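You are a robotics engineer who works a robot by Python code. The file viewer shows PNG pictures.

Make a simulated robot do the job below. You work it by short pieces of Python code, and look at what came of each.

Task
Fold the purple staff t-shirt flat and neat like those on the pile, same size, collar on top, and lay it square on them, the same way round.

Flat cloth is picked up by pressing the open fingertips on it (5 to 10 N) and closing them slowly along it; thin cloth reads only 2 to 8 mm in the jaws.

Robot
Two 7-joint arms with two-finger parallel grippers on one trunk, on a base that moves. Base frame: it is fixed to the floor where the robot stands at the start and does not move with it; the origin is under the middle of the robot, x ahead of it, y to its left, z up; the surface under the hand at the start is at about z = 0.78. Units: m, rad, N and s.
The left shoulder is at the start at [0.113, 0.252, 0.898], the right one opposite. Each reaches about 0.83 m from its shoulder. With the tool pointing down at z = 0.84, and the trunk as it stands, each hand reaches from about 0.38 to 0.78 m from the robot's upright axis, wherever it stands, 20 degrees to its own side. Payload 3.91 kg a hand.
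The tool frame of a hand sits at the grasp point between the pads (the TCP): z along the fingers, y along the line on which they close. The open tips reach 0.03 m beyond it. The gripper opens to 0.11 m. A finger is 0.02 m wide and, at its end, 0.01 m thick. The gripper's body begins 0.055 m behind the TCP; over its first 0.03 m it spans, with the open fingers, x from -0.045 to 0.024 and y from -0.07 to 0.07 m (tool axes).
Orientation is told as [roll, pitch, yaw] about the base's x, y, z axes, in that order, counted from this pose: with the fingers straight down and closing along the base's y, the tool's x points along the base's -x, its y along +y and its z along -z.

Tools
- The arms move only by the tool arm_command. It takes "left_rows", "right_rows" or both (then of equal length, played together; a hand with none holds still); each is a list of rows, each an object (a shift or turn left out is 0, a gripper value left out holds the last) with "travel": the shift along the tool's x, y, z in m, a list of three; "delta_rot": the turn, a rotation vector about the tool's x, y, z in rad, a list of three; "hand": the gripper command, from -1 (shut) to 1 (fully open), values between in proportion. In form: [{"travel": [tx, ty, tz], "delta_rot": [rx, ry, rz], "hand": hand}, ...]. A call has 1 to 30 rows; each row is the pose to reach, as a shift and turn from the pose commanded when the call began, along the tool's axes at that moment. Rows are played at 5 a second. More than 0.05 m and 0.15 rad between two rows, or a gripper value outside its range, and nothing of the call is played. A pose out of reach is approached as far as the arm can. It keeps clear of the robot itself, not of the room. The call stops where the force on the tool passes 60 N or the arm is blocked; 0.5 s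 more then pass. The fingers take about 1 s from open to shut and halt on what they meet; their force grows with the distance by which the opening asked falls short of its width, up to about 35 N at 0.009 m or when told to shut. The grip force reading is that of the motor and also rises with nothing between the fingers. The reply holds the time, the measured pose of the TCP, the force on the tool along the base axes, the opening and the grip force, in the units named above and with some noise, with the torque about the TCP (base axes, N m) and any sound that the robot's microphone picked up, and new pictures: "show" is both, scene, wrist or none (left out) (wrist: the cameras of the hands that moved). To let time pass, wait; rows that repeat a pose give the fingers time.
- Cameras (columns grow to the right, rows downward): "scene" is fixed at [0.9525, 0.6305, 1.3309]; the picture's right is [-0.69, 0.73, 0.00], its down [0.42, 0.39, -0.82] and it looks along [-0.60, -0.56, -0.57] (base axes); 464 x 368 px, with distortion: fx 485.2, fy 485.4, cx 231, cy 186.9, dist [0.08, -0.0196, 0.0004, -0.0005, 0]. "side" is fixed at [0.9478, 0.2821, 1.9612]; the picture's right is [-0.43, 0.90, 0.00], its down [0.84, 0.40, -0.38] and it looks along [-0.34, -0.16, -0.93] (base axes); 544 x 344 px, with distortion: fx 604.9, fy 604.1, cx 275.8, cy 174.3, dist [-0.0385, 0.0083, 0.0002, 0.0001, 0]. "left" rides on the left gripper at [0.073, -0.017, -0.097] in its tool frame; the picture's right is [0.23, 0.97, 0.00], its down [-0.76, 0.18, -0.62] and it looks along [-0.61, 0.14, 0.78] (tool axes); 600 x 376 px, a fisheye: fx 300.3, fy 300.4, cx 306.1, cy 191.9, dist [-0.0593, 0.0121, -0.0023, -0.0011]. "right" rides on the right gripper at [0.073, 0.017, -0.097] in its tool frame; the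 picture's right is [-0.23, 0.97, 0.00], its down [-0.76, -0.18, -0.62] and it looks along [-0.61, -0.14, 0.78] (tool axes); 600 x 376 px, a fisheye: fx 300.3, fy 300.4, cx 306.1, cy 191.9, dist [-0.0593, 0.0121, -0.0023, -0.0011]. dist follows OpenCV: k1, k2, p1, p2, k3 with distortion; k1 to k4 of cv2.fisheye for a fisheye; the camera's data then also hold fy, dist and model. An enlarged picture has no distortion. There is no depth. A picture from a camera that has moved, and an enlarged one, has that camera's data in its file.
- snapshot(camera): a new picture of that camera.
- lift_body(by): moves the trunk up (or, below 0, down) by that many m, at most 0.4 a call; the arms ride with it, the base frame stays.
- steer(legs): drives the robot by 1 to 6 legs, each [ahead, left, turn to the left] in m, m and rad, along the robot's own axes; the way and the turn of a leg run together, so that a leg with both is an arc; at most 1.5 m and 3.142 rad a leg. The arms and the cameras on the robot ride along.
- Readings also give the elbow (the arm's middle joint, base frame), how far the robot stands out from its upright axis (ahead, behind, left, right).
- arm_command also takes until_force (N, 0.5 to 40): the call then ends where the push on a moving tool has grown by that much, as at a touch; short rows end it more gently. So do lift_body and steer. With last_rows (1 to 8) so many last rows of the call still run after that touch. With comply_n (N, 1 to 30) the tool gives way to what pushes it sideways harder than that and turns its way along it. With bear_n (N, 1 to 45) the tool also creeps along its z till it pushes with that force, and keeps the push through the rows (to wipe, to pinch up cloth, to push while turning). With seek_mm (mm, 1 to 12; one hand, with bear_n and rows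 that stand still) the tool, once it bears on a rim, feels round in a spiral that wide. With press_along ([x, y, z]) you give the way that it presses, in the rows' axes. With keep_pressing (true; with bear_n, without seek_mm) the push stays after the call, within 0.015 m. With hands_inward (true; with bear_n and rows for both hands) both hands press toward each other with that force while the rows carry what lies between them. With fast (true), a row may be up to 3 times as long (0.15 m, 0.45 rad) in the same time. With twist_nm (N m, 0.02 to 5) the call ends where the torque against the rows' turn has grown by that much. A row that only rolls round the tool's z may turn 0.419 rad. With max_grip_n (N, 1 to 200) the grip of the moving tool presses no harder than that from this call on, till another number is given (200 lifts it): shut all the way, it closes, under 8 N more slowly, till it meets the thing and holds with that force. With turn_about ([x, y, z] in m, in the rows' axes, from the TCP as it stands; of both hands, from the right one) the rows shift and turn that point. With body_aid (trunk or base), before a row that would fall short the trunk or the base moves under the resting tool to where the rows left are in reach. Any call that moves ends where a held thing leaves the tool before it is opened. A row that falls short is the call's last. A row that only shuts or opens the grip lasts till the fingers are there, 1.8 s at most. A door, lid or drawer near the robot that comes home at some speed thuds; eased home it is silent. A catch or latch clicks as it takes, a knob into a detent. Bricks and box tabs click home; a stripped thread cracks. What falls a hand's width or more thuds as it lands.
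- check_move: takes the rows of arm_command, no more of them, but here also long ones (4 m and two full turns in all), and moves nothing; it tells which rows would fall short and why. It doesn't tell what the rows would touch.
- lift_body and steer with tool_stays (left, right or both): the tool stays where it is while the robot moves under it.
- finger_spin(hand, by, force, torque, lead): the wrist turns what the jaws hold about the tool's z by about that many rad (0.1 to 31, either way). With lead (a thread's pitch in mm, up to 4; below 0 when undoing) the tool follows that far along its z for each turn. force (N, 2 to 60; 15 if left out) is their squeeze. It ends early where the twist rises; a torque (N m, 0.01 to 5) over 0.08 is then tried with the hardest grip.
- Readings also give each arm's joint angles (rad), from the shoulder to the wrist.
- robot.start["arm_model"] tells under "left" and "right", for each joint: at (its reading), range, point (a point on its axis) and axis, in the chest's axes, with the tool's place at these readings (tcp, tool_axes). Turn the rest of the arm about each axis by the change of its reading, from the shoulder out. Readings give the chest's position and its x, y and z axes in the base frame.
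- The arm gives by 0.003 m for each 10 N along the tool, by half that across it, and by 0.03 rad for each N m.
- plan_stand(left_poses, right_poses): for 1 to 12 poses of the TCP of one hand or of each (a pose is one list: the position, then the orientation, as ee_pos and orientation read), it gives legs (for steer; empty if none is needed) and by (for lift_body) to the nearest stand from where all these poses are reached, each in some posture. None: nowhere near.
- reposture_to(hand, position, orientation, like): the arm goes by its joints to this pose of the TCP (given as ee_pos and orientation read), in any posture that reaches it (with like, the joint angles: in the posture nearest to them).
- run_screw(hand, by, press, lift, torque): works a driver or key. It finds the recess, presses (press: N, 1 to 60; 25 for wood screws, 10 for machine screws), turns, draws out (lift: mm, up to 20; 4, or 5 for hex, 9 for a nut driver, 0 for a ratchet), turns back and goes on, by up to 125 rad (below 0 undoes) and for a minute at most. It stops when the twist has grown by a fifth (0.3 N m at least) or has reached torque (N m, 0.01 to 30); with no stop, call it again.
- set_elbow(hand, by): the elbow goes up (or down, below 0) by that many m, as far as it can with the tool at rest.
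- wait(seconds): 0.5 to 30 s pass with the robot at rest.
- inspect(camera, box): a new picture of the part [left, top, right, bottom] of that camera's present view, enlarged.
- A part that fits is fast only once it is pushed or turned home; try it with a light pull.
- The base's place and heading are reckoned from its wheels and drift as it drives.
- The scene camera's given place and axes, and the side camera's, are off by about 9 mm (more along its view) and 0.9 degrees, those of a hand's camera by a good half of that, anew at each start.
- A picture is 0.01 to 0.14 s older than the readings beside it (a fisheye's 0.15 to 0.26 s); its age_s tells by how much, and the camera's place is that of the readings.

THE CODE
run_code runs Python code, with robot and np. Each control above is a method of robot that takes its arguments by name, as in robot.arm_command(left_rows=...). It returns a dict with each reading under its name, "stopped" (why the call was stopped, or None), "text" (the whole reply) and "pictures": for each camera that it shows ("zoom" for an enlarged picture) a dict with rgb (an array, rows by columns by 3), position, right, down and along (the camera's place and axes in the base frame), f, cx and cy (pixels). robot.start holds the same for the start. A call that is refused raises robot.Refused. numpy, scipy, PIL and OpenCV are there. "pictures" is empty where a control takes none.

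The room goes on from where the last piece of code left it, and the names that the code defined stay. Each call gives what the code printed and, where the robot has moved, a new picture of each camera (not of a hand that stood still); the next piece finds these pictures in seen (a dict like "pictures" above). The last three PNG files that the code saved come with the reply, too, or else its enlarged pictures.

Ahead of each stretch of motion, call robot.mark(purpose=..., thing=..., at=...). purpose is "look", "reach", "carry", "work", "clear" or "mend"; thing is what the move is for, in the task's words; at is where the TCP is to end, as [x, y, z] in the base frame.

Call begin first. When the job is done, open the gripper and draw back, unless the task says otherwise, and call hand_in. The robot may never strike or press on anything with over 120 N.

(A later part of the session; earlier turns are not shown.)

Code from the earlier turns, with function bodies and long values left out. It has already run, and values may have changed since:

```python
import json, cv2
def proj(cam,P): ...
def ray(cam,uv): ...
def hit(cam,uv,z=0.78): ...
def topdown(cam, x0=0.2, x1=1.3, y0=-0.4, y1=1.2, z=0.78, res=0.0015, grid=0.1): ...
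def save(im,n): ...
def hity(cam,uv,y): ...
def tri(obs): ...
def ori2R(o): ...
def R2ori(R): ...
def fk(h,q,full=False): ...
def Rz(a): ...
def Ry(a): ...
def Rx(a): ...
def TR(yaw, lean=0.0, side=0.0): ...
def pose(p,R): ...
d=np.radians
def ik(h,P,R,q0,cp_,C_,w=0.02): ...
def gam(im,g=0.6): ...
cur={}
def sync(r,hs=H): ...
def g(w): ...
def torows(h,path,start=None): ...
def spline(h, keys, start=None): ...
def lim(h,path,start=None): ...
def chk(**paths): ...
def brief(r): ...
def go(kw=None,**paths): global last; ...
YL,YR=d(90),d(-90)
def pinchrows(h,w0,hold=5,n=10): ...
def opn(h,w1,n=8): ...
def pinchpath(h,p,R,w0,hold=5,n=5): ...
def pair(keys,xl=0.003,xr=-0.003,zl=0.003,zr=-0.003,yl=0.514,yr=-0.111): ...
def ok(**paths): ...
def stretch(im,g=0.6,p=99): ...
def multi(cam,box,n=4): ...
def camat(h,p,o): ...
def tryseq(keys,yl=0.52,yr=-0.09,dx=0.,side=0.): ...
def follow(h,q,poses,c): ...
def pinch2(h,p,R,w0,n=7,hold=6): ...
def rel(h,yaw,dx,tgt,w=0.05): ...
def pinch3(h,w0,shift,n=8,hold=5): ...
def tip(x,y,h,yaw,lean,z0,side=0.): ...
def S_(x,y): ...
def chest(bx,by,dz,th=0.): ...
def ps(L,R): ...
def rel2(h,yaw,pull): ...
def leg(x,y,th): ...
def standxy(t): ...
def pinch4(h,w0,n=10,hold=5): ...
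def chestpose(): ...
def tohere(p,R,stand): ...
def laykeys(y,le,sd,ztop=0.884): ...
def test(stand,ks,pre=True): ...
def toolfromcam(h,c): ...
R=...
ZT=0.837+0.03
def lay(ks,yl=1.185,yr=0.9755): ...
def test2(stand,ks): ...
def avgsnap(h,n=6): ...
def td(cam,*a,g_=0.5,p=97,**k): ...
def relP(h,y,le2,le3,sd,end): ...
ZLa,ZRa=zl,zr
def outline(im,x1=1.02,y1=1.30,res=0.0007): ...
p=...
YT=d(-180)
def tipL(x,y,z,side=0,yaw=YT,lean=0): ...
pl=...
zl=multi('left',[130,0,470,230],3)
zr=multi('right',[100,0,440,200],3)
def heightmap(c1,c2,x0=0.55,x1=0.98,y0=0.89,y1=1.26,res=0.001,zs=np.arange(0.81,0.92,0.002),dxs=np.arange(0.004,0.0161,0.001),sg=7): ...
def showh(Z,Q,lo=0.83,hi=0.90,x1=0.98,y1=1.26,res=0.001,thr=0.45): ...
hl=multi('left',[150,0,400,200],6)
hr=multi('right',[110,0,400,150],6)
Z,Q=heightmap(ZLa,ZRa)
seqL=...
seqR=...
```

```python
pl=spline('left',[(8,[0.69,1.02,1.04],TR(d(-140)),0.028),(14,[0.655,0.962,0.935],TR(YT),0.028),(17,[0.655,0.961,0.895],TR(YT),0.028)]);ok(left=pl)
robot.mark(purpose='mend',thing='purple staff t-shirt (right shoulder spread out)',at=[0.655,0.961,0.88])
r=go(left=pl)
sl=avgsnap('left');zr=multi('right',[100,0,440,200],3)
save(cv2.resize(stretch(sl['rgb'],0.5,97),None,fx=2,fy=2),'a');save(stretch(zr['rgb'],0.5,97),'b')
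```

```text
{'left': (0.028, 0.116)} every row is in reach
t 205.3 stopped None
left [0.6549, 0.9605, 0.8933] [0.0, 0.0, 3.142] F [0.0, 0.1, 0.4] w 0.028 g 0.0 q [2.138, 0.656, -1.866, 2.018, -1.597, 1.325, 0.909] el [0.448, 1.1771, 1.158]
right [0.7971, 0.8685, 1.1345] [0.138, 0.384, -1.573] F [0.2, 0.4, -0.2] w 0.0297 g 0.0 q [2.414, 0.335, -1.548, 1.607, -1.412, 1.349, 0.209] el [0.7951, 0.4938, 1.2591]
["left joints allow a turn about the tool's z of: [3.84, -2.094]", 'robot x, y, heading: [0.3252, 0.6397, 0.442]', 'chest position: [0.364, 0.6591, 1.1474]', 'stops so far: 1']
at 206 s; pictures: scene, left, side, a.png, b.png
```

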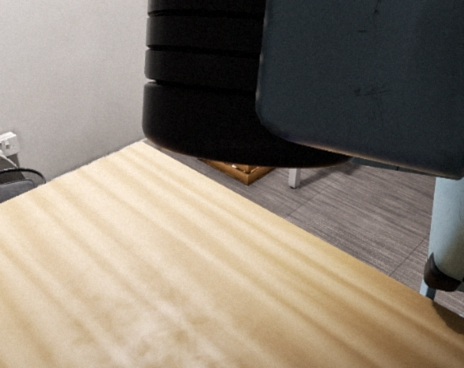

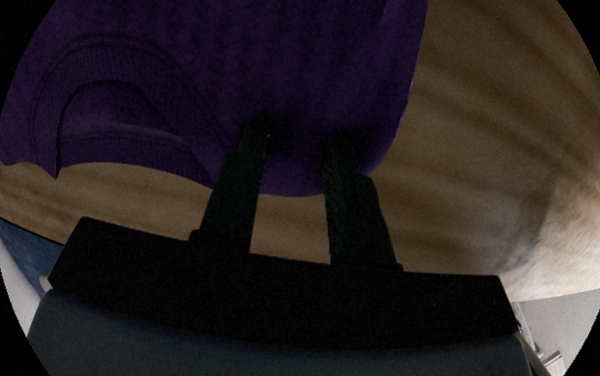

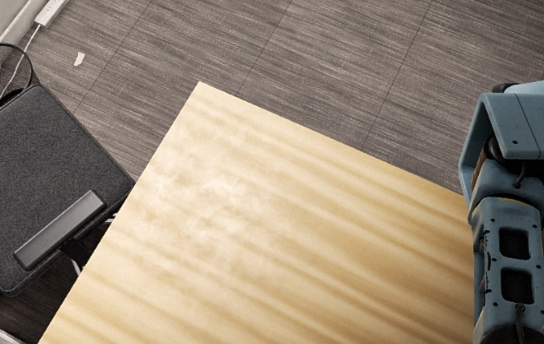

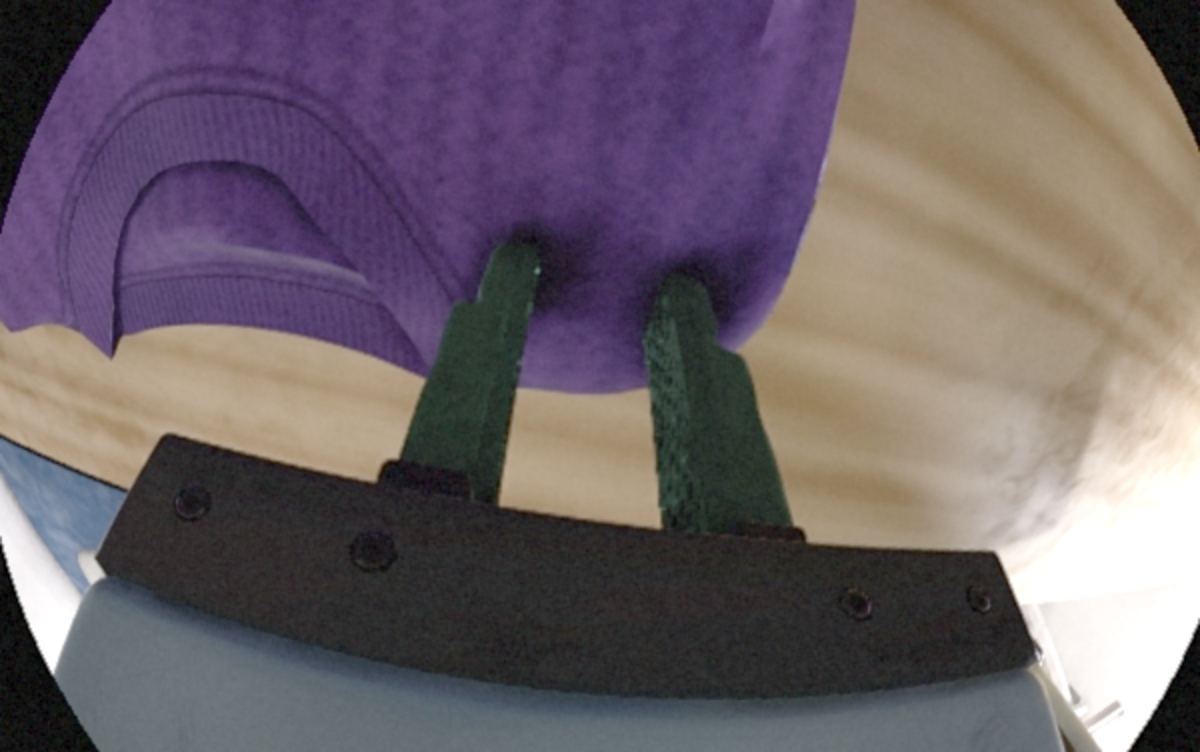

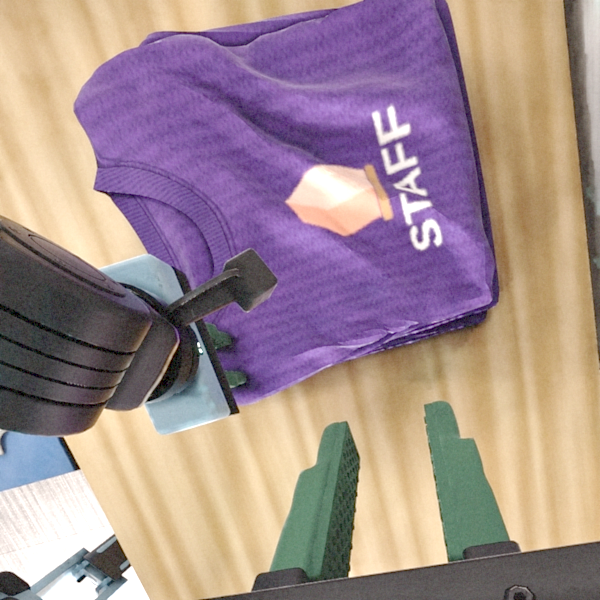

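```python
robot.mark(purpose='mend',thing='purple staff t-shirt (pinch the right shoulder)',at=[0.655,0.972,0.88])
r=go(dict(bear_n=6),left=pinch3('left',0.028,[0,0.011,0],n=6,hold=9))
assert 0.0018<r['left_width']<0.0045
pl=spline('left',[(2,[0.655,0.976,0.900],TR(YT),0),(8,[0.668,1.04,0.960],TR(YT),0)]);ok(left=pl)
robot.mark(purpose='mend',thing='purple staff t-shirt (tuck the right shoulder under)',at=[0.668,1.04,0.96])
r=go(left=pl)
sl=avgsnap('left');zr=multi('right',[100,0,440,200],3)
save(cv2.resize(stretch(sl['rgb'],0.5,97),None,fx=2,fy=2),'a');save(stretch(zr['rgb'],0.5,97),'b')
save(outline(td(zr,0.52,1.02,0.87,1.30,z=0.845,res=0.0007,grid=0.05)),'c')
```

```text
t 209.7 stopped None
left [0.6543, 0.9702, 0.8789] [0.009, 0.007, 3.138] F [-0.4, -2.4, 6.1] w 0.0039 g 3.9 q [2.108, 0.681, -1.878, 2.005, -1.628, 1.3, 0.878] el [0.4419, 1.1821, 1.149]
right [0.7969, 0.8679, 1.1348] [0.138, 0.386, -1.573] F [0.3, 0.6, -0.1] w 0.0297 g 0.0 q [2.414, 0.337, -1.548, 1.607, -1.412, 1.349, 0.209] el [0.7951, 0.4938, 1.2591]
["left joints allow a turn about the tool's z of: [3.84, -2.094]", 'robot x, y, heading: [0.3252, 0.6396, 0.442]', 'chest position: [0.3636, 0.6584, 1.1473]', 'stops so far: 1']
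{'left': (0.019, 0.006)} every row is in reach
t 211.9 stopped None
left [0.6686, 1.0415, 0.9585] [-0.003, -0.007, -3.138] F [-0.2, 0.2, 0.0] w 0.0039 g 3.2 q [2.244, 0.789, -1.812, 1.888, -1.457, 1.447, 0.635] el [0.406, 1.1969, 1.185]
right [0.797, 0.8685, 1.1344] [0.138, 0.384, -1.573] F [0.3, 0.7, -0.3] w 0.0297 g 0.0 q [2.412, 0.337, -1.55, 1.607, -1.412, 1.347, 0.209] el [0.7951, 0.4938, 1.2591]
["left joints allow a turn about the tool's z of: [3.491, -2.269]", 'robot x, y, heading: [0.3252, 0.6397, 0.442]', 'chest position: [0.3636, 0.6588, 1.148]', 'stops so far: 1']
at 213 s; pictures: scene, left, side, a.png, b.png, c.png
```

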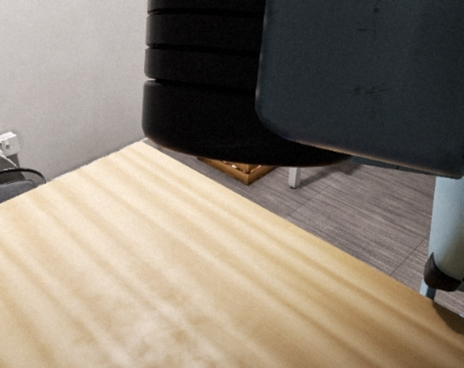

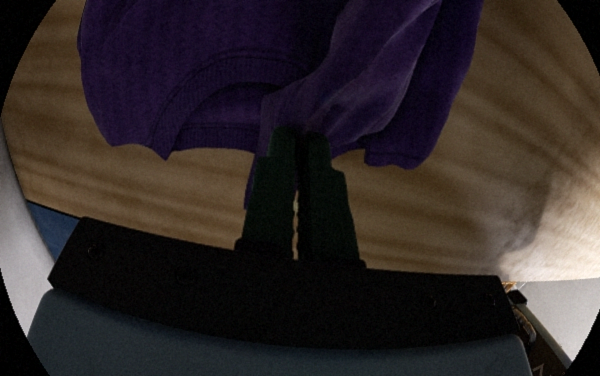

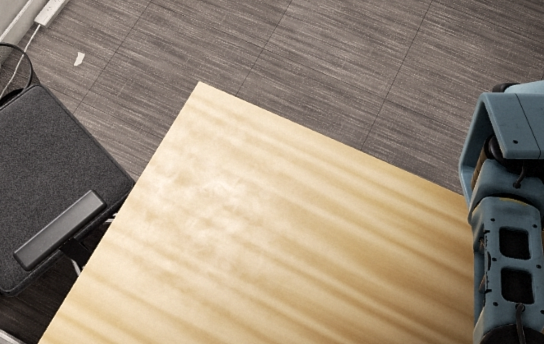

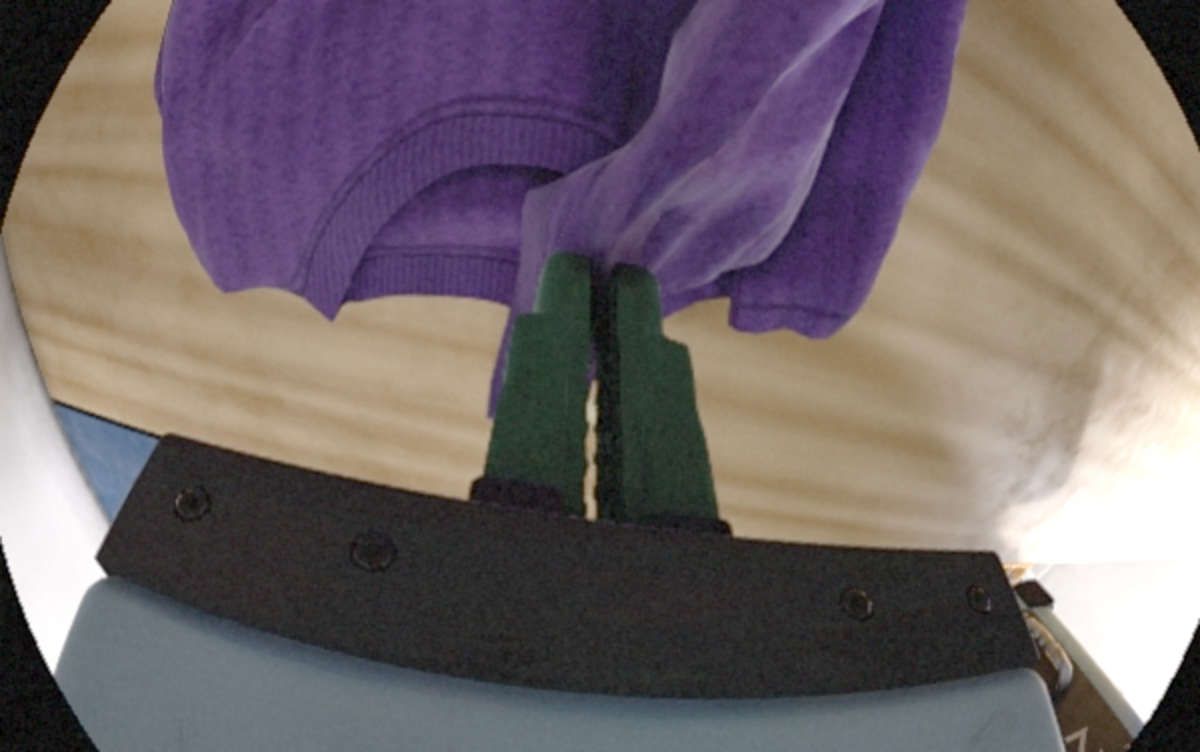

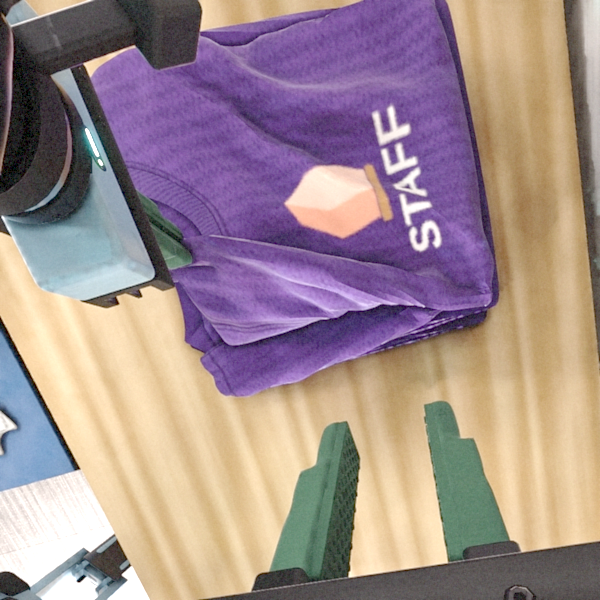

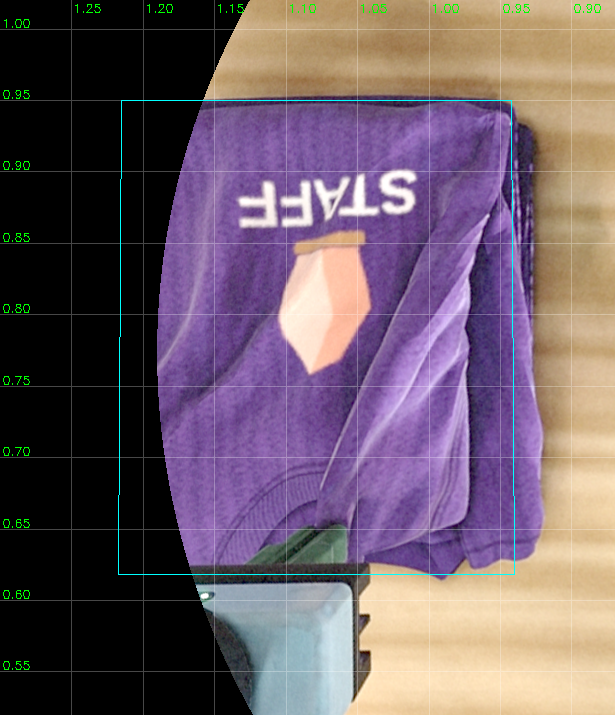

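```python
pl=spline('left',[(8,*tipL(0.708,1.095,0.922,-28),0),(14,*tipL(0.708,1.095,0.922,-28),0)])
pr=spline('right',[(8,*tipL(0.70,0.925,0.96,22,YR,-3),0.028),(14,*tipL(0.662,0.955,0.872,18,YR),0.028)])
ok(left=pl,right=pr)
print(robot.check_move(left_rows=torows('left',[pl[-1]]*3),right_rows=torows('right',[tipL(0.662,0.955,0.872,18,YR),tipL(0.662,0.958,0.835,18,YR),tipL(0.664,1.0,0.855,28,YR)]))['text'])
robot.mark(purpose='mend',thing='purple staff t-shirt (lower right flap spread out)',at=[float(v) for v in pr[-1][0]])
r=go(left=pl,right=pr)
sl=avgsnap('left');sr=avgsnap('right')
save(cv2.resize(stretch(sl['rgb'],0.5,97),None,fx=2,fy=2),'a');save(cv2.resize(stretch(sr['rgb'],0.5,97),None,fx=2,fy=2),'b')
save(td(sr,0.58,0.80,0.88,1.08,z=0.847,res=0.0004,grid=0.02),'c')
```

```text
{'left': (0.016, 0.061), 'right': (0.026, 0.015)} every row is in reach
every row is in reach
t 215.7 stopped None
left [0.7084, 1.111, 0.9471] [0.482, 0.0, -3.138] F [-0.2, 0.0, 0.1] w 0.0028 g 34.9 q [2.042, 0.822, -1.658, 1.377, -1.066, 1.449, 0.063] el [0.4, 1.2027, 1.139]
right [0.6623, 0.9462, 0.9009] [0.0, 0.311, -1.573] F [0.2, 0.2, -0.2] w 0.0297 g 0.1 q [2.07, 0.0, -1.782, 1.618, -1.705, 1.087, 0.543] el [0.776, 0.6079, 1.1461]
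["left joints allow a turn about the tool's z of: [3.142, -3.142]", "right joints allow a turn about the tool's z of: [2.443, -3.491]", 'robot x, y, heading: [0.3252, 0.6397, 0.442]', 'chest position: [0.3635, 0.6589, 1.1485]', 'stops so far: 1']
at 216 s; pictures: scene, right, left, side, a.png, b.png, c.png
```

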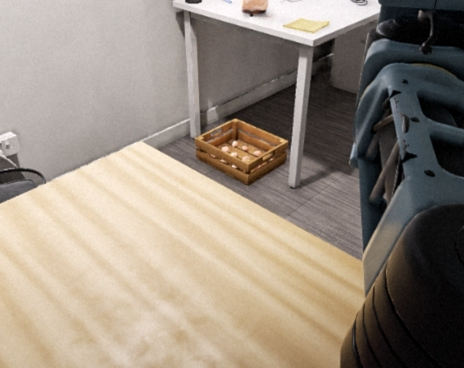

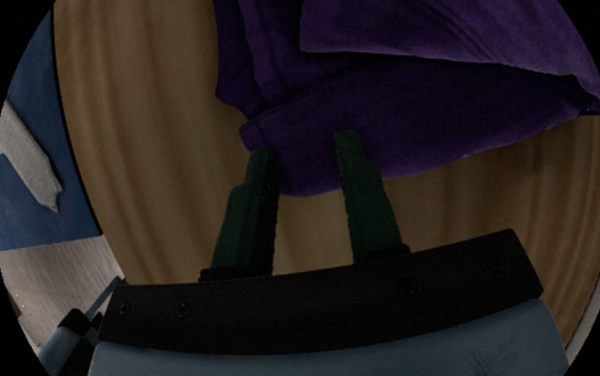

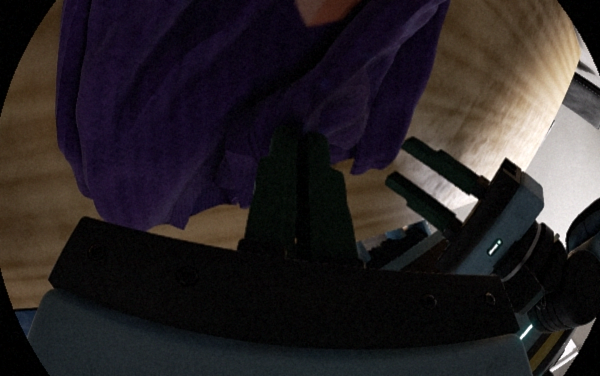

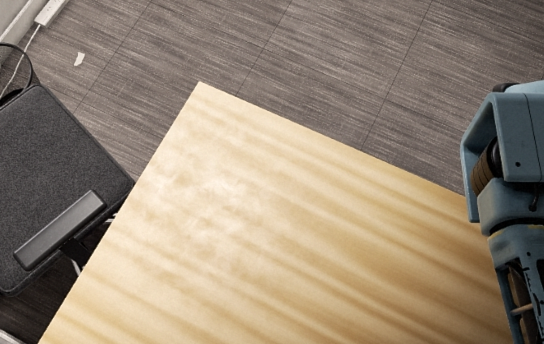

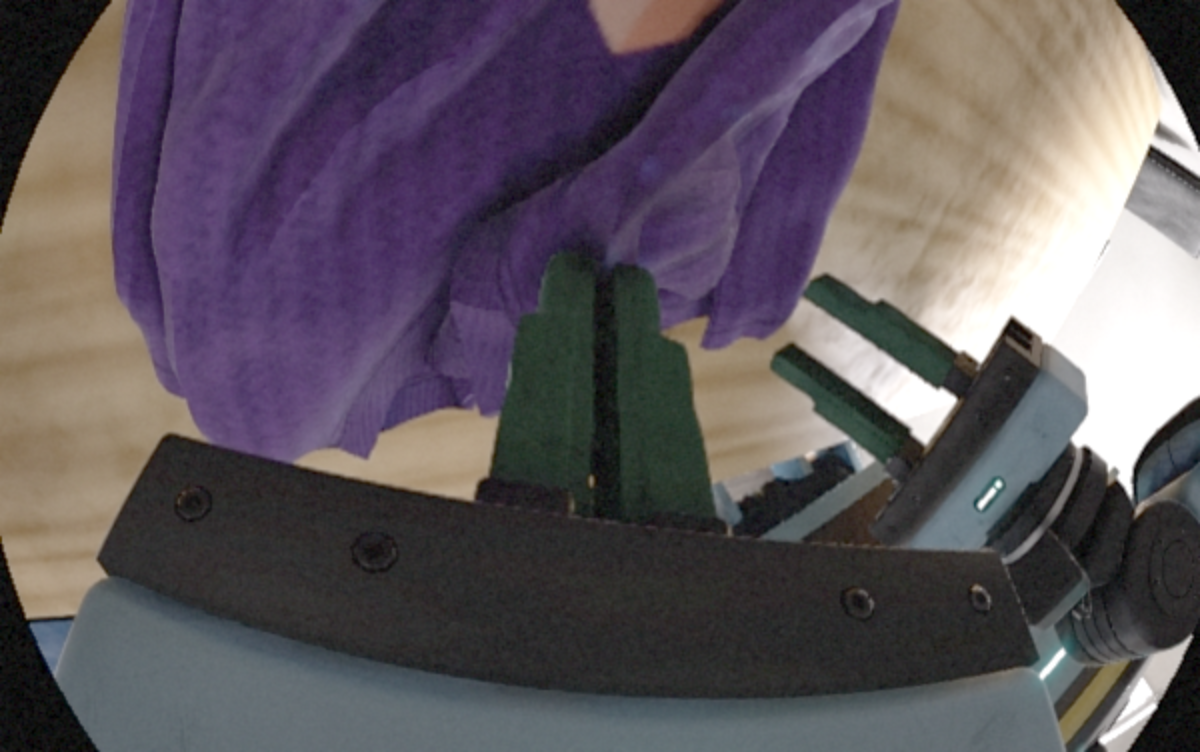

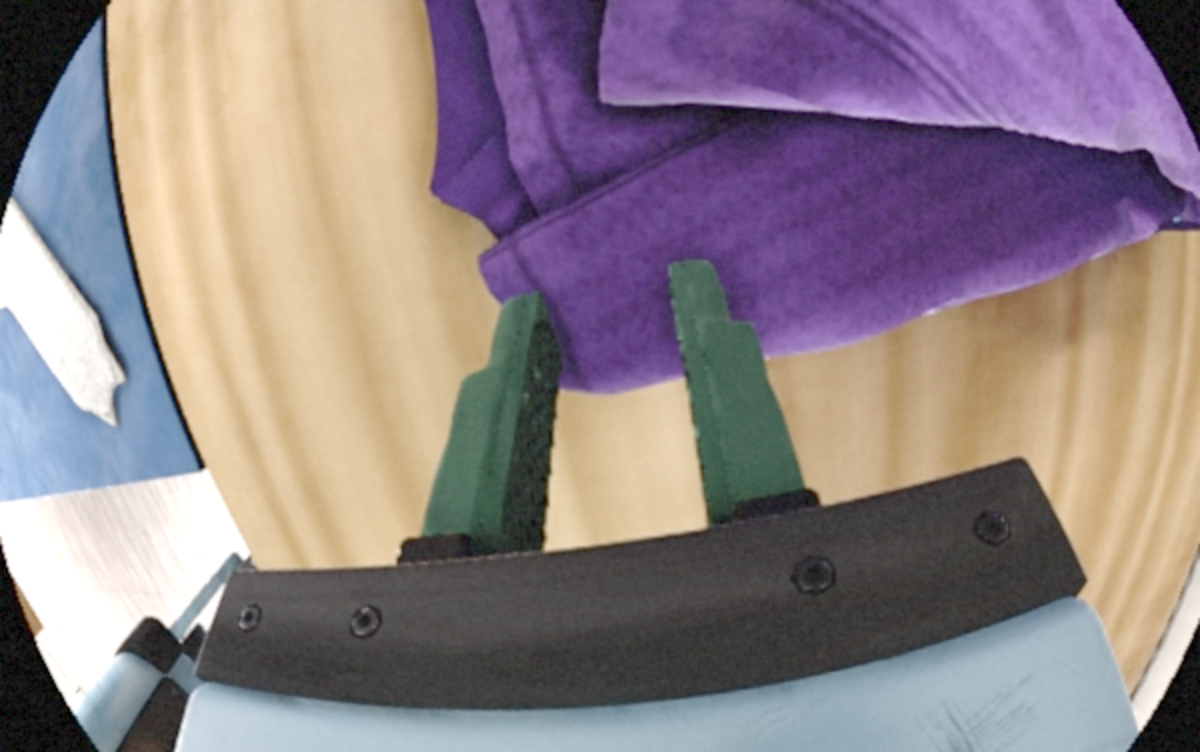

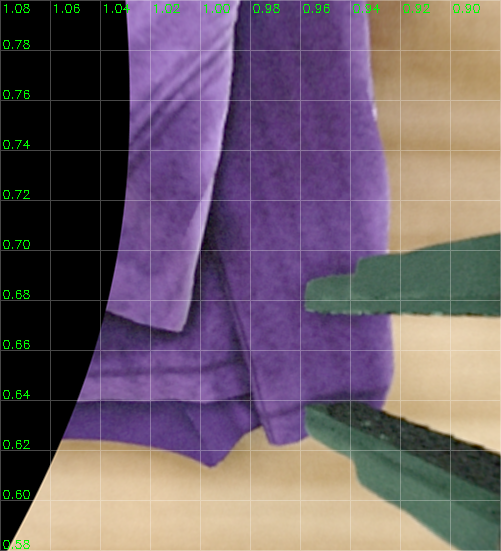

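```python
robot.mark(purpose='mend',thing='purple staff t-shirt (pinch the lower right flap)',at=[0.661,0.956,0.875])
r=go(right=spline('right',[(2,*tipL(0.661,0.963,0.853,18,YR),0.028)]))
r=go(dict(bear_n=6),right=pinch4('right',0.028,n=5,hold=6))
assert 0.0015<r['right_width']<0.0048
p=cur['right'][0];R=cur['right'][1]
pr=spline('right',[(2,p+[0,0.002,0.012],R,0),(7,p+[0.003,0.040,0.014],R,0)]);ok(right=pr)
robot.mark(purpose='mend',thing='purple staff t-shirt (draw the lower right flap in)',at=[float(v) for v in pr[-1][0]])
r=go(right=pr)
sl=avgsnap('left');sr=avgsnap('right')
save(cv2.resize(stretch(sl['rgb'],0.5,97),None,fx=2,fy=2),'a');save(cv2.resize(stretch(sr['rgb'],0.5,97),None,fx=2,fy=2),'b')
save(td(sr,0.58,0.80,0.88,1.08,z=0.847,res=0.0004,grid=0.02),'c')
```

```text
t 216.6 stopped None
left [0.7084, 1.1108, 0.9471] [0.482, 0.0, -3.138] F [-0.3, -0.1, -0.2] w 0.0028 g 34.9 q [2.042, 0.822, -1.658, 1.377, -1.066, 1.449, 0.063] el [0.4, 1.2027, 1.139]
right [0.6611, 0.954, 0.8823] [0.0, 0.313, -1.573] F [0.2, 0.3, -0.2] w 0.0297 g 0.0 q [2.035, -0.028, -1.801, 1.574, -1.73, 1.066, 0.534] el [0.771, 0.6161, 1.133]
["right joints allow a turn about the tool's z of: [2.967, -3.491]", 'robot x, y, heading: [0.3252, 0.6397, 0.442]', 'chest position: [0.3635, 0.6587, 1.1485]', 'stops so far: 1']
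t 220.3 stopped None
left [0.7082, 1.1103, 0.9475] [0.482, 0.0, -3.138] F [-0.4, 0.0, 0.1] w 0.0028 g 35.4 q [2.042, 0.824, -1.658, 1.379, -1.066, 1.449, 0.065] el [0.4, 1.2027, 1.139]
right [0.661, 0.9587, 0.8712] [-0.005, 0.321, -1.574] F [-0.4, 0.8, 6.1] w 0.0 g 24.1 q [2.011, -0.038, -1.812, 1.548, -1.747, 1.045, 0.525] el [0.769, 0.6191, 1.125]
["right joints allow a turn about the tool's z of: [2.967, -3.491]", 'robot x, y, heading: [0.3252, 0.6397, 0.442]', 'chest position: [0.3631, 0.6585, 1.1485]', 'stops so far: 1']
Traceback (most recent call last):
  File "code84", line 5, in <module>
    assert 0.0015<r['right_width']<0.0048
           ^^^^^^^^^^^^^^^^^^^^^^^^^^^^^^
AssertionError
at 220 s; pictures: scene, right, side
```

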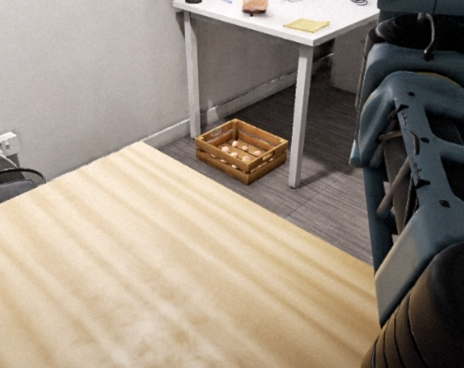

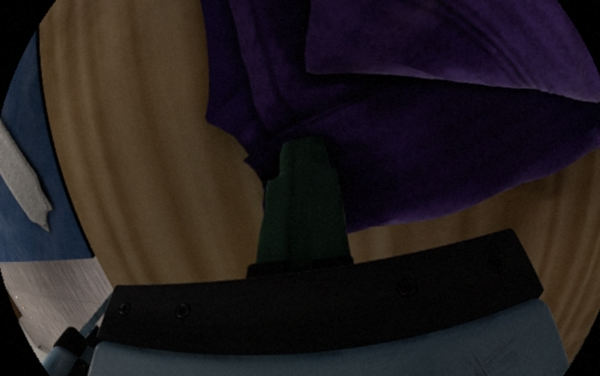

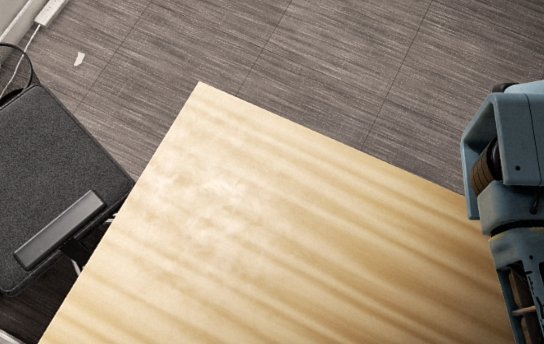

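```python
sl=avgsnap('left');sr=avgsnap('right')
save(stretch(multi('left',[320,60,480,230],4)['rgb'],0.5,97),'a');save(stretch(multi('right',[180,40,420,260],4)['rgb'],0.45,97),'b')
save(td(sr,0.58,0.80,0.88,1.08,z=0.847,res=0.0004,grid=0.02),'c')
```

```text
at 222 s; pictures: a.png, b.png, c.png
```

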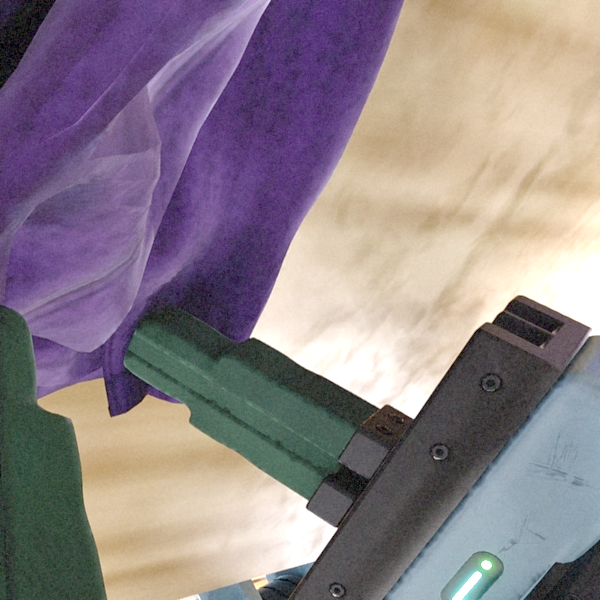

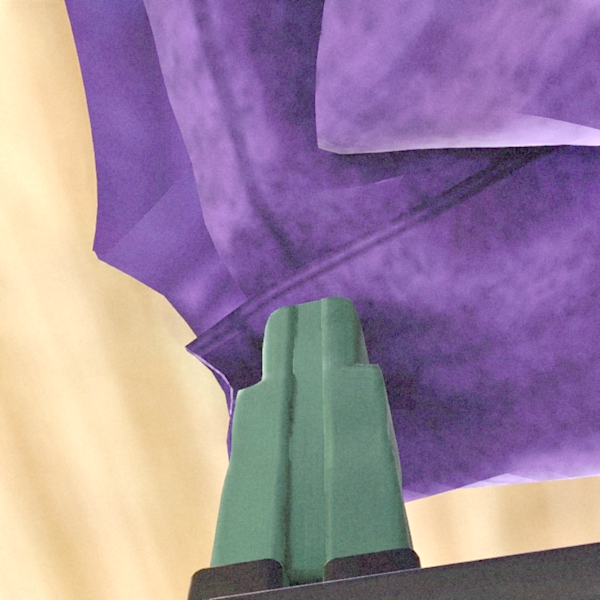

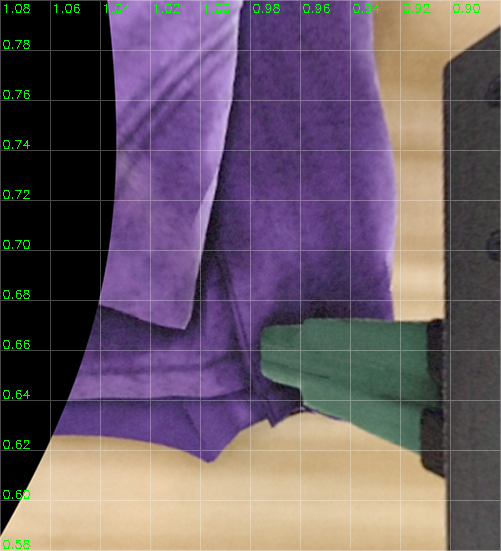

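```python
pr=spline('right',[(2,*tipL(0.663,0.967,0.866,14,YR),0.0),(6,*tipL(0.675,0.968,0.866,3,YR),0.04),(8,*tipL(0.675,0.968,0.850,2,YR),0.04)]);ok(right=pr)
robot.mark(purpose='mend',thing='purple staff t-shirt (pinch the lower right flap again)',at=[0.675,0.967,0.873])
r=go(right=pr)
r=go(dict(bear_n=8),right=pinch4('right',0.04,n=7,hold=6))
sl=avgsnap('left');sr=avgsnap('right')
save(stretch(multi('left',[300,60,480,230],4)['rgb'],0.5,97),'a');save(stretch(multi('right',[180,40,420,260],4)['rgb'],0.45,97),'b')
```

```text
{'right': (0.016, 0.048)} every row is in reach
t 224.6 stopped None
left [0.7085, 1.1106, 0.9473] [0.482, 0.0, -3.138] F [-0.4, 0.0, 0.2] w 0.0028 g 35.4 q [2.042, 0.824, -1.658, 1.379, -1.066, 1.449, 0.065] el [0.4, 1.2027, 1.139]
right [0.6756, 0.9663, 0.8768] [0.009, 0.03, -1.568] F [-0.1, 0.3, 0.1] w 0.04 g 0.1 q [2.026, -0.211, -1.799, 1.222, -1.517, 1.33, 0.298] el [0.7341, 0.6649, 1.1301]
["right joints allow a turn about the tool's z of: [2.618, -3.142]", 'robot x, y, heading: [0.3252, 0.6397, 0.442]', 'chest position: [0.3635, 0.6588, 1.1485]', 'stops so far: 1']
t 229.3 stopped None
left [0.7083, 1.1102, 0.9475] [0.482, 0.0, -3.138] F [-0.2, 0.0, 0.2] w 0.0028 g 34.9 q [2.042, 0.824, -1.658, 1.379, -1.066, 1.449, 0.065] el [0.4, 1.2027, 1.139]
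right [0.6754, 0.967, 0.8702] [0.004, 0.035, -1.568] F [0.3, -1.0, 8.6] w 0.0022 g 34.9 q [2.012, -0.213, -1.805, 1.213, -1.524, 1.318, 0.295] el [0.733, 0.665, 1.1261]
["right joints allow a turn about the tool's z of: [2.618, -3.142]", 'robot x, y, heading: [0.3252, 0.6397, 0.442]', 'chest position: [0.3633, 0.6584, 1.1485]', 'stops so far: 1']
at 231 s; pictures: scene, right, side, a.png, b.png
```

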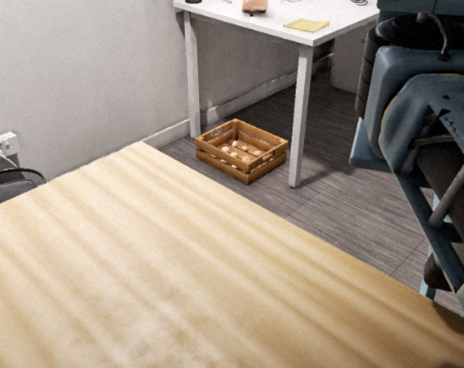

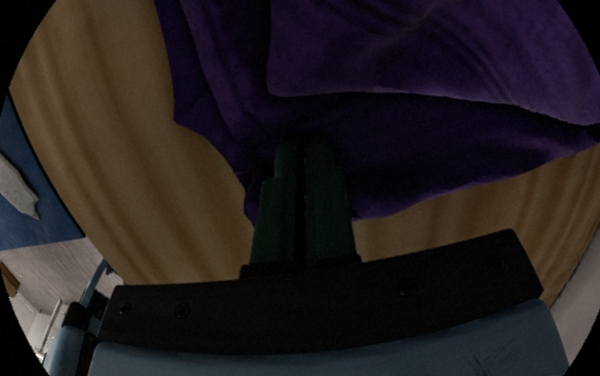

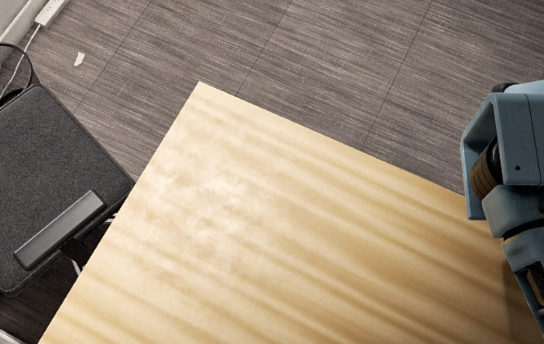

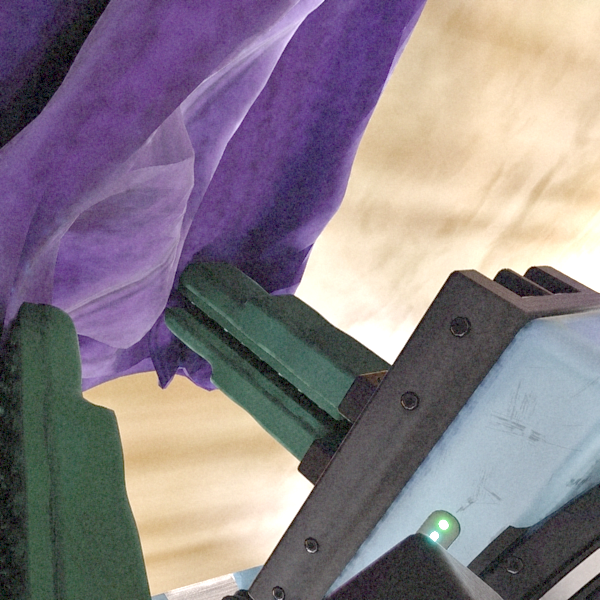

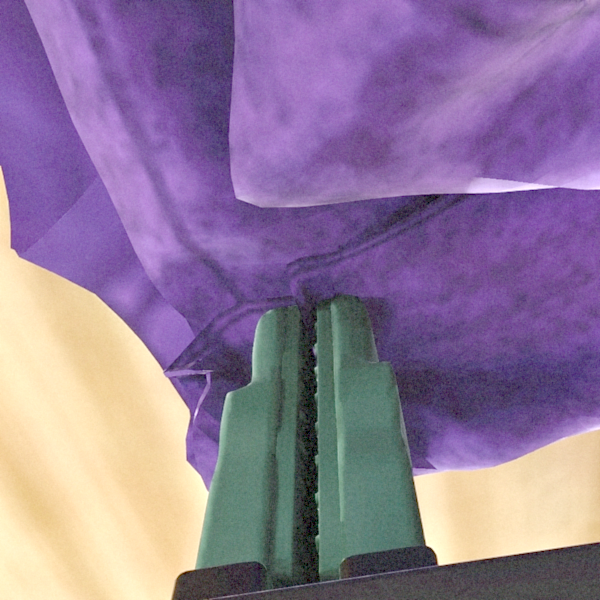

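```python
import inspect as _i
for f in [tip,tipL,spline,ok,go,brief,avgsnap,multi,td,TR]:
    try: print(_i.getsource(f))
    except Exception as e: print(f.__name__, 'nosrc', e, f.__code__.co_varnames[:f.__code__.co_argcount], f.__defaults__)
print(cur)
a=avgsnap('left'); b=avgsnap('right')
print(type(a))
```

```text
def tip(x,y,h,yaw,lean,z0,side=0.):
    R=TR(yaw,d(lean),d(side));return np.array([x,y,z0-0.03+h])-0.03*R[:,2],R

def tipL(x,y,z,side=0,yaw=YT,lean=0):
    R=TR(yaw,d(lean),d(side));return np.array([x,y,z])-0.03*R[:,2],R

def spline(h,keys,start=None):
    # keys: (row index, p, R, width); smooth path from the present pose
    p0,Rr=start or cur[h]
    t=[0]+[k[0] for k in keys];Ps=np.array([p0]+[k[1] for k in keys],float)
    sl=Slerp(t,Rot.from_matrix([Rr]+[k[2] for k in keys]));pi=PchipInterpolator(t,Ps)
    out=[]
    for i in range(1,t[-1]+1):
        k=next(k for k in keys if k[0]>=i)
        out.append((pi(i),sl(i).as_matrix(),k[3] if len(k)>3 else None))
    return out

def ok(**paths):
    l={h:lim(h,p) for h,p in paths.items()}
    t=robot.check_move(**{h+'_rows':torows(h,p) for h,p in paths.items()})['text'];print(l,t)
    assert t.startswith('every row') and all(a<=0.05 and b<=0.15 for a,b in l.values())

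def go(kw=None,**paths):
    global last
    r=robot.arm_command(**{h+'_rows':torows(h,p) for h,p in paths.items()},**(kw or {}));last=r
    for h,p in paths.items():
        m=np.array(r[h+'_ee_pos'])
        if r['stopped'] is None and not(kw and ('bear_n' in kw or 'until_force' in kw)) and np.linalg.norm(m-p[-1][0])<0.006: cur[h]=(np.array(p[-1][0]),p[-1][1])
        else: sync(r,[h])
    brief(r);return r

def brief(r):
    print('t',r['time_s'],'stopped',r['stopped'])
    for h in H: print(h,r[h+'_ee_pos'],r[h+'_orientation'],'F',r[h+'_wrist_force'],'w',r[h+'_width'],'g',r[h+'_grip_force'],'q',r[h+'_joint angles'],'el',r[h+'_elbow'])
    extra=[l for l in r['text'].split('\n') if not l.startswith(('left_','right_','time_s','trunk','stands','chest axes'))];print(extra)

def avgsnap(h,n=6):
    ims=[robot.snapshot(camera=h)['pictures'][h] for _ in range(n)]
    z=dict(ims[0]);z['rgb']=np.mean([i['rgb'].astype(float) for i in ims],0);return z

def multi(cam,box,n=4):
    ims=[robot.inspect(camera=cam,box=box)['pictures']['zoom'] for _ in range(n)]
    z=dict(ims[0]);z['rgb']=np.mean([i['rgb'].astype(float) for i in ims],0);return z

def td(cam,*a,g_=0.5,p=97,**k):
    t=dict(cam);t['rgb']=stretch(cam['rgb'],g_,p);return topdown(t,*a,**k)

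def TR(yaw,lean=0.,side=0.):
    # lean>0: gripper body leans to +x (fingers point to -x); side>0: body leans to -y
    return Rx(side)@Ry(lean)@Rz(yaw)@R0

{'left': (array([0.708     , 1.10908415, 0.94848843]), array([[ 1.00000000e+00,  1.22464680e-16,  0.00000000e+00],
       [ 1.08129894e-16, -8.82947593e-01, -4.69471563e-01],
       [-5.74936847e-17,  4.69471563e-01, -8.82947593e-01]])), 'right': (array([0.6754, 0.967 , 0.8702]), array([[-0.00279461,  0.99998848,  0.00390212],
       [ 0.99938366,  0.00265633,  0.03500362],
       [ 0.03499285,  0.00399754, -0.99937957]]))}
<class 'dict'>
at 231 s; pictures: none, as the robot has not moved
```

```python
save(stretch(a['rgb'],0.5,97),'a.png');save(stretch(b['rgb'],0.5,97),'b.png')
save(outline(td(b,0.52,1.02,0.82,1.25,z=0.845,res=0.0007,grid=0.05)) if False else td(b,0.52,1.02,0.82,1.25,z=0.845,res=0.0007,grid=0.05),'c.png')
print(a['position'],b['position'])
```

```text
[0.7811 1.1701 1.0255] [0.6909 1.0375 0.9692]
at 231 s; pictures: a.png.png, b.png.png, c.png.png
```

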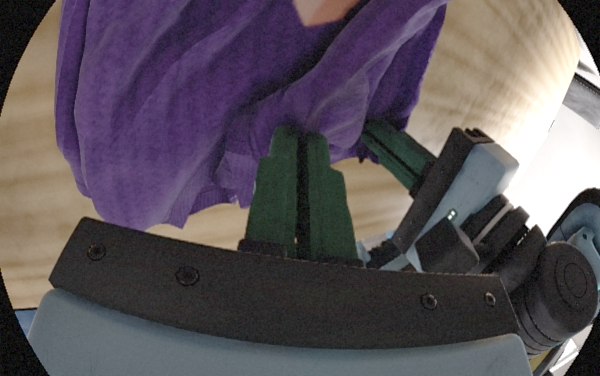

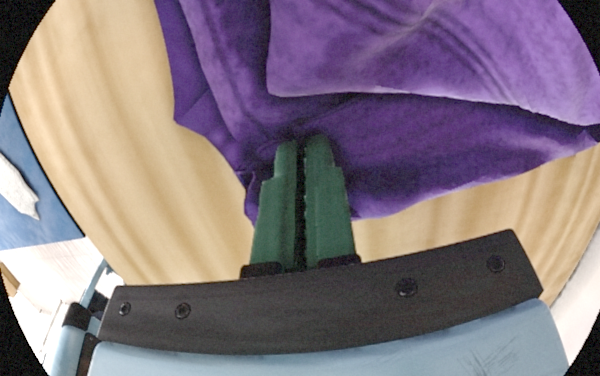

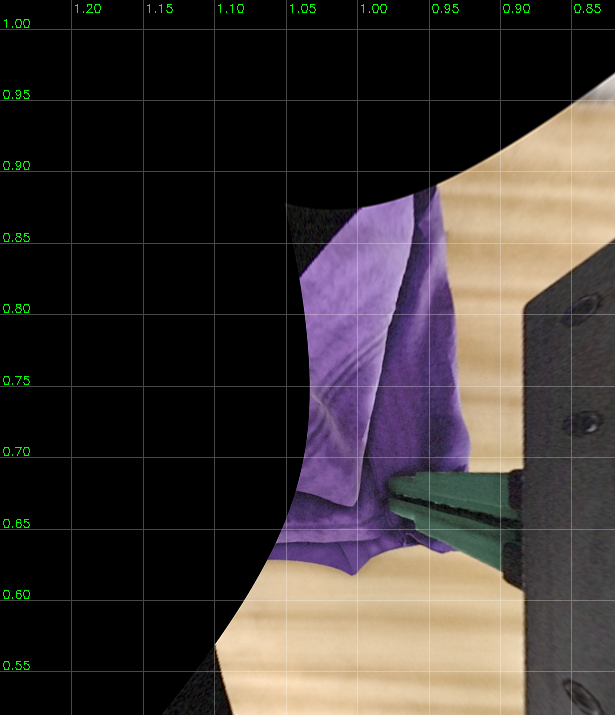

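```python
p1,R1=tip(0.674,0.975,0.017,YR,0,ZT,8)
p2,R2=tip(0.669,1.005,0.018,YR,0,ZT,18)
print(p1,p2)
path=spline('right',[(3,p1,R1,None),(8,p2,R2,None)])
ok(right=path)
robot.mark(purpose='mend',thing="purple staff t-shirt: pull the lower half's right flap in",at=list(map(float,p2)))
r=go(right=path)
a=avgsnap('left'); b=avgsnap('right')
save(stretch(a['rgb'],0.5,97),'a');save(stretch(b['rgb'],0.5,97),'b')
save(td(b,0.52,1.02,0.82,1.25,z=0.84,res=0.0007,grid=0.05),'c')
```

```text
[0.674      0.97082481 0.88370804] [0.669      0.99572949 0.8835317 ]
{'right': (0.007, 0.035)} every row is in reach
t 233.4 stopped None
left [0.7086, 1.1105, 0.9474] [0.482, 0.0, -3.138] F [-0.3, 0.0, 0.0] w 0.0028 g 35.1 q [2.042, 0.824, -1.658, 1.379, -1.066, 1.449, 0.065] el [0.4, 1.2027, 1.139]
right [0.6695, 0.9954, 0.8801] [0.0, 0.307, -1.569] F [0.6, -0.2, -0.2] w 0.0022 g 34.8 q [2.0, -0.14, -1.777, 1.351, -1.681, 1.084, 0.405] el [0.7488, 0.6462, 1.123]
["right joints allow a turn about the tool's z of: [2.618, -3.316]", 'robot x, y, heading: [0.3252, 0.6397, 0.442]', 'chest position: [0.3636, 0.6587, 1.1485]', 'stops so far: 1']
at 233 s; pictures: scene, right, side, a.png, b.png, c.png
```

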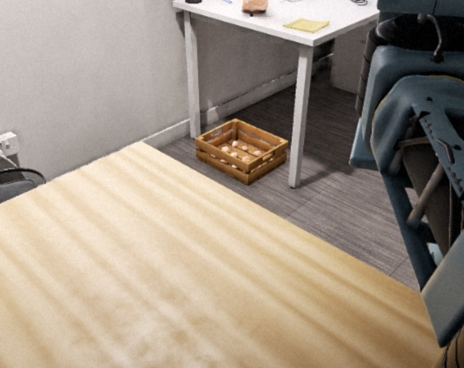

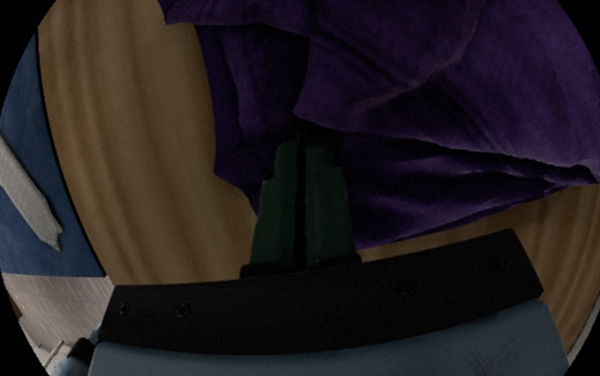

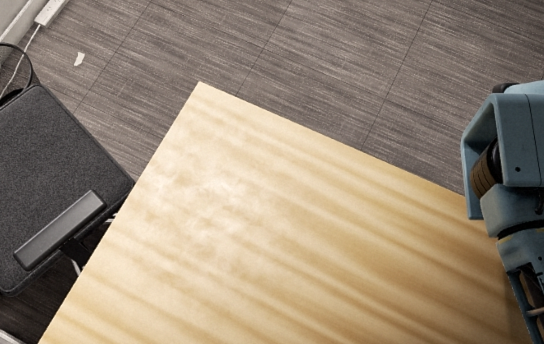

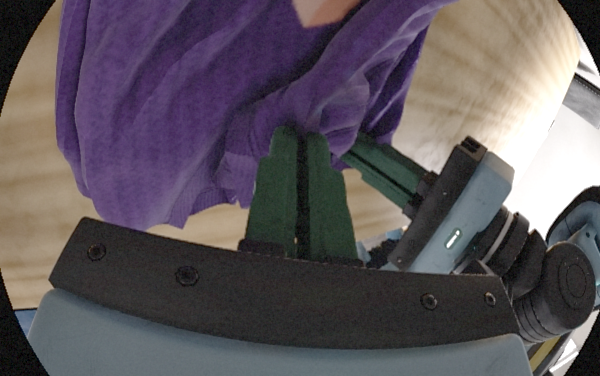

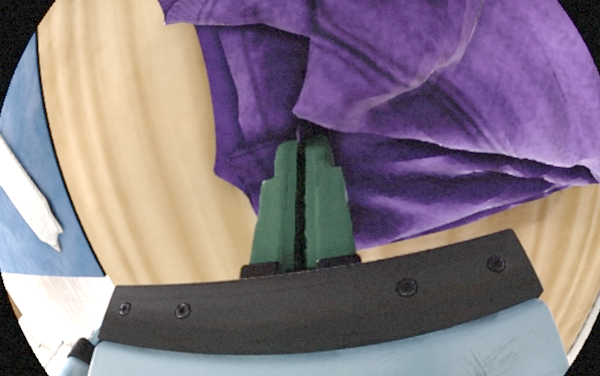

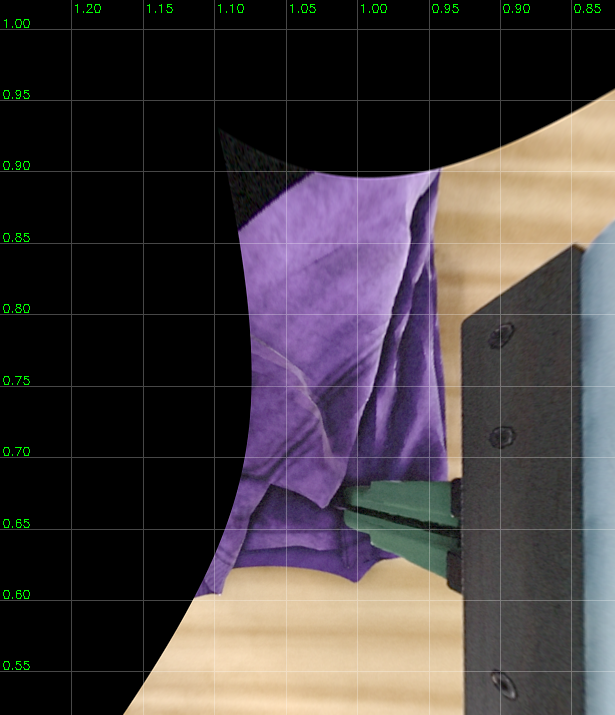

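```python
p0,R0_=cur['right']
pa,Ra=tip(0.669,0.995,0.035,YR,0,ZT,18)
pb,Rb=tip(0.69,0.95,0.10,YR,-2,ZT,22)
pc,Rc=tip(0.80,0.88,0.27,YR,-8,ZT,22)
path=[(p0,R0_,0.010),(p0,R0_,0.02)]+spline('right',[(3,pa,Ra,0.02),(7,pb,Rb,0.02),(16,pc,Rc,0.02)])
ok(right=path)
robot.mark(purpose='clear',thing="purple staff t-shirt",at=list(map(float,pc)))
r=go(right=path)
a=avgsnap('left'); b=avgsnap('right')
save(stretch(a['rgb'],0.5,97),'a');save(stretch(b['rgb'],0.5,97),'b')
save(outline(td(b,0.52,1.02,0.87,1.30,z=0.845,res=0.0007,grid=0.05)),'c')
```

```text
{'right': (0.027, 0.02)} every row is in reach
t 242.6 stopped None
left [0.7085, 1.1106, 0.9472] [0.482, 0.0, -3.138] F [-0.2, 0.1, 0.0] w 0.0028 g 35.1 q [2.042, 0.824, -1.658, 1.379, -1.066, 1.449, 0.065] el [0.4, 1.2027, 1.139]
right [0.796, 0.8701, 1.1315] [0.134, 0.379, -1.572] F [0.3, 0.4, -0.6] w 0.0202 g 0.0 q [2.381, 0.328, -1.518, 1.604, -1.436, 1.374, 0.213] el [0.797, 0.498, 1.251]
["right joints allow a turn about the tool's z of: [2.793, -3.142]", 'robot x, y, heading: [0.3252, 0.6397, 0.442]', 'chest position: [0.3636, 0.6588, 1.1485]', 'stops so far: 1']
at 243 s; pictures: scene, right, side, a.png, b.png, c.png
```

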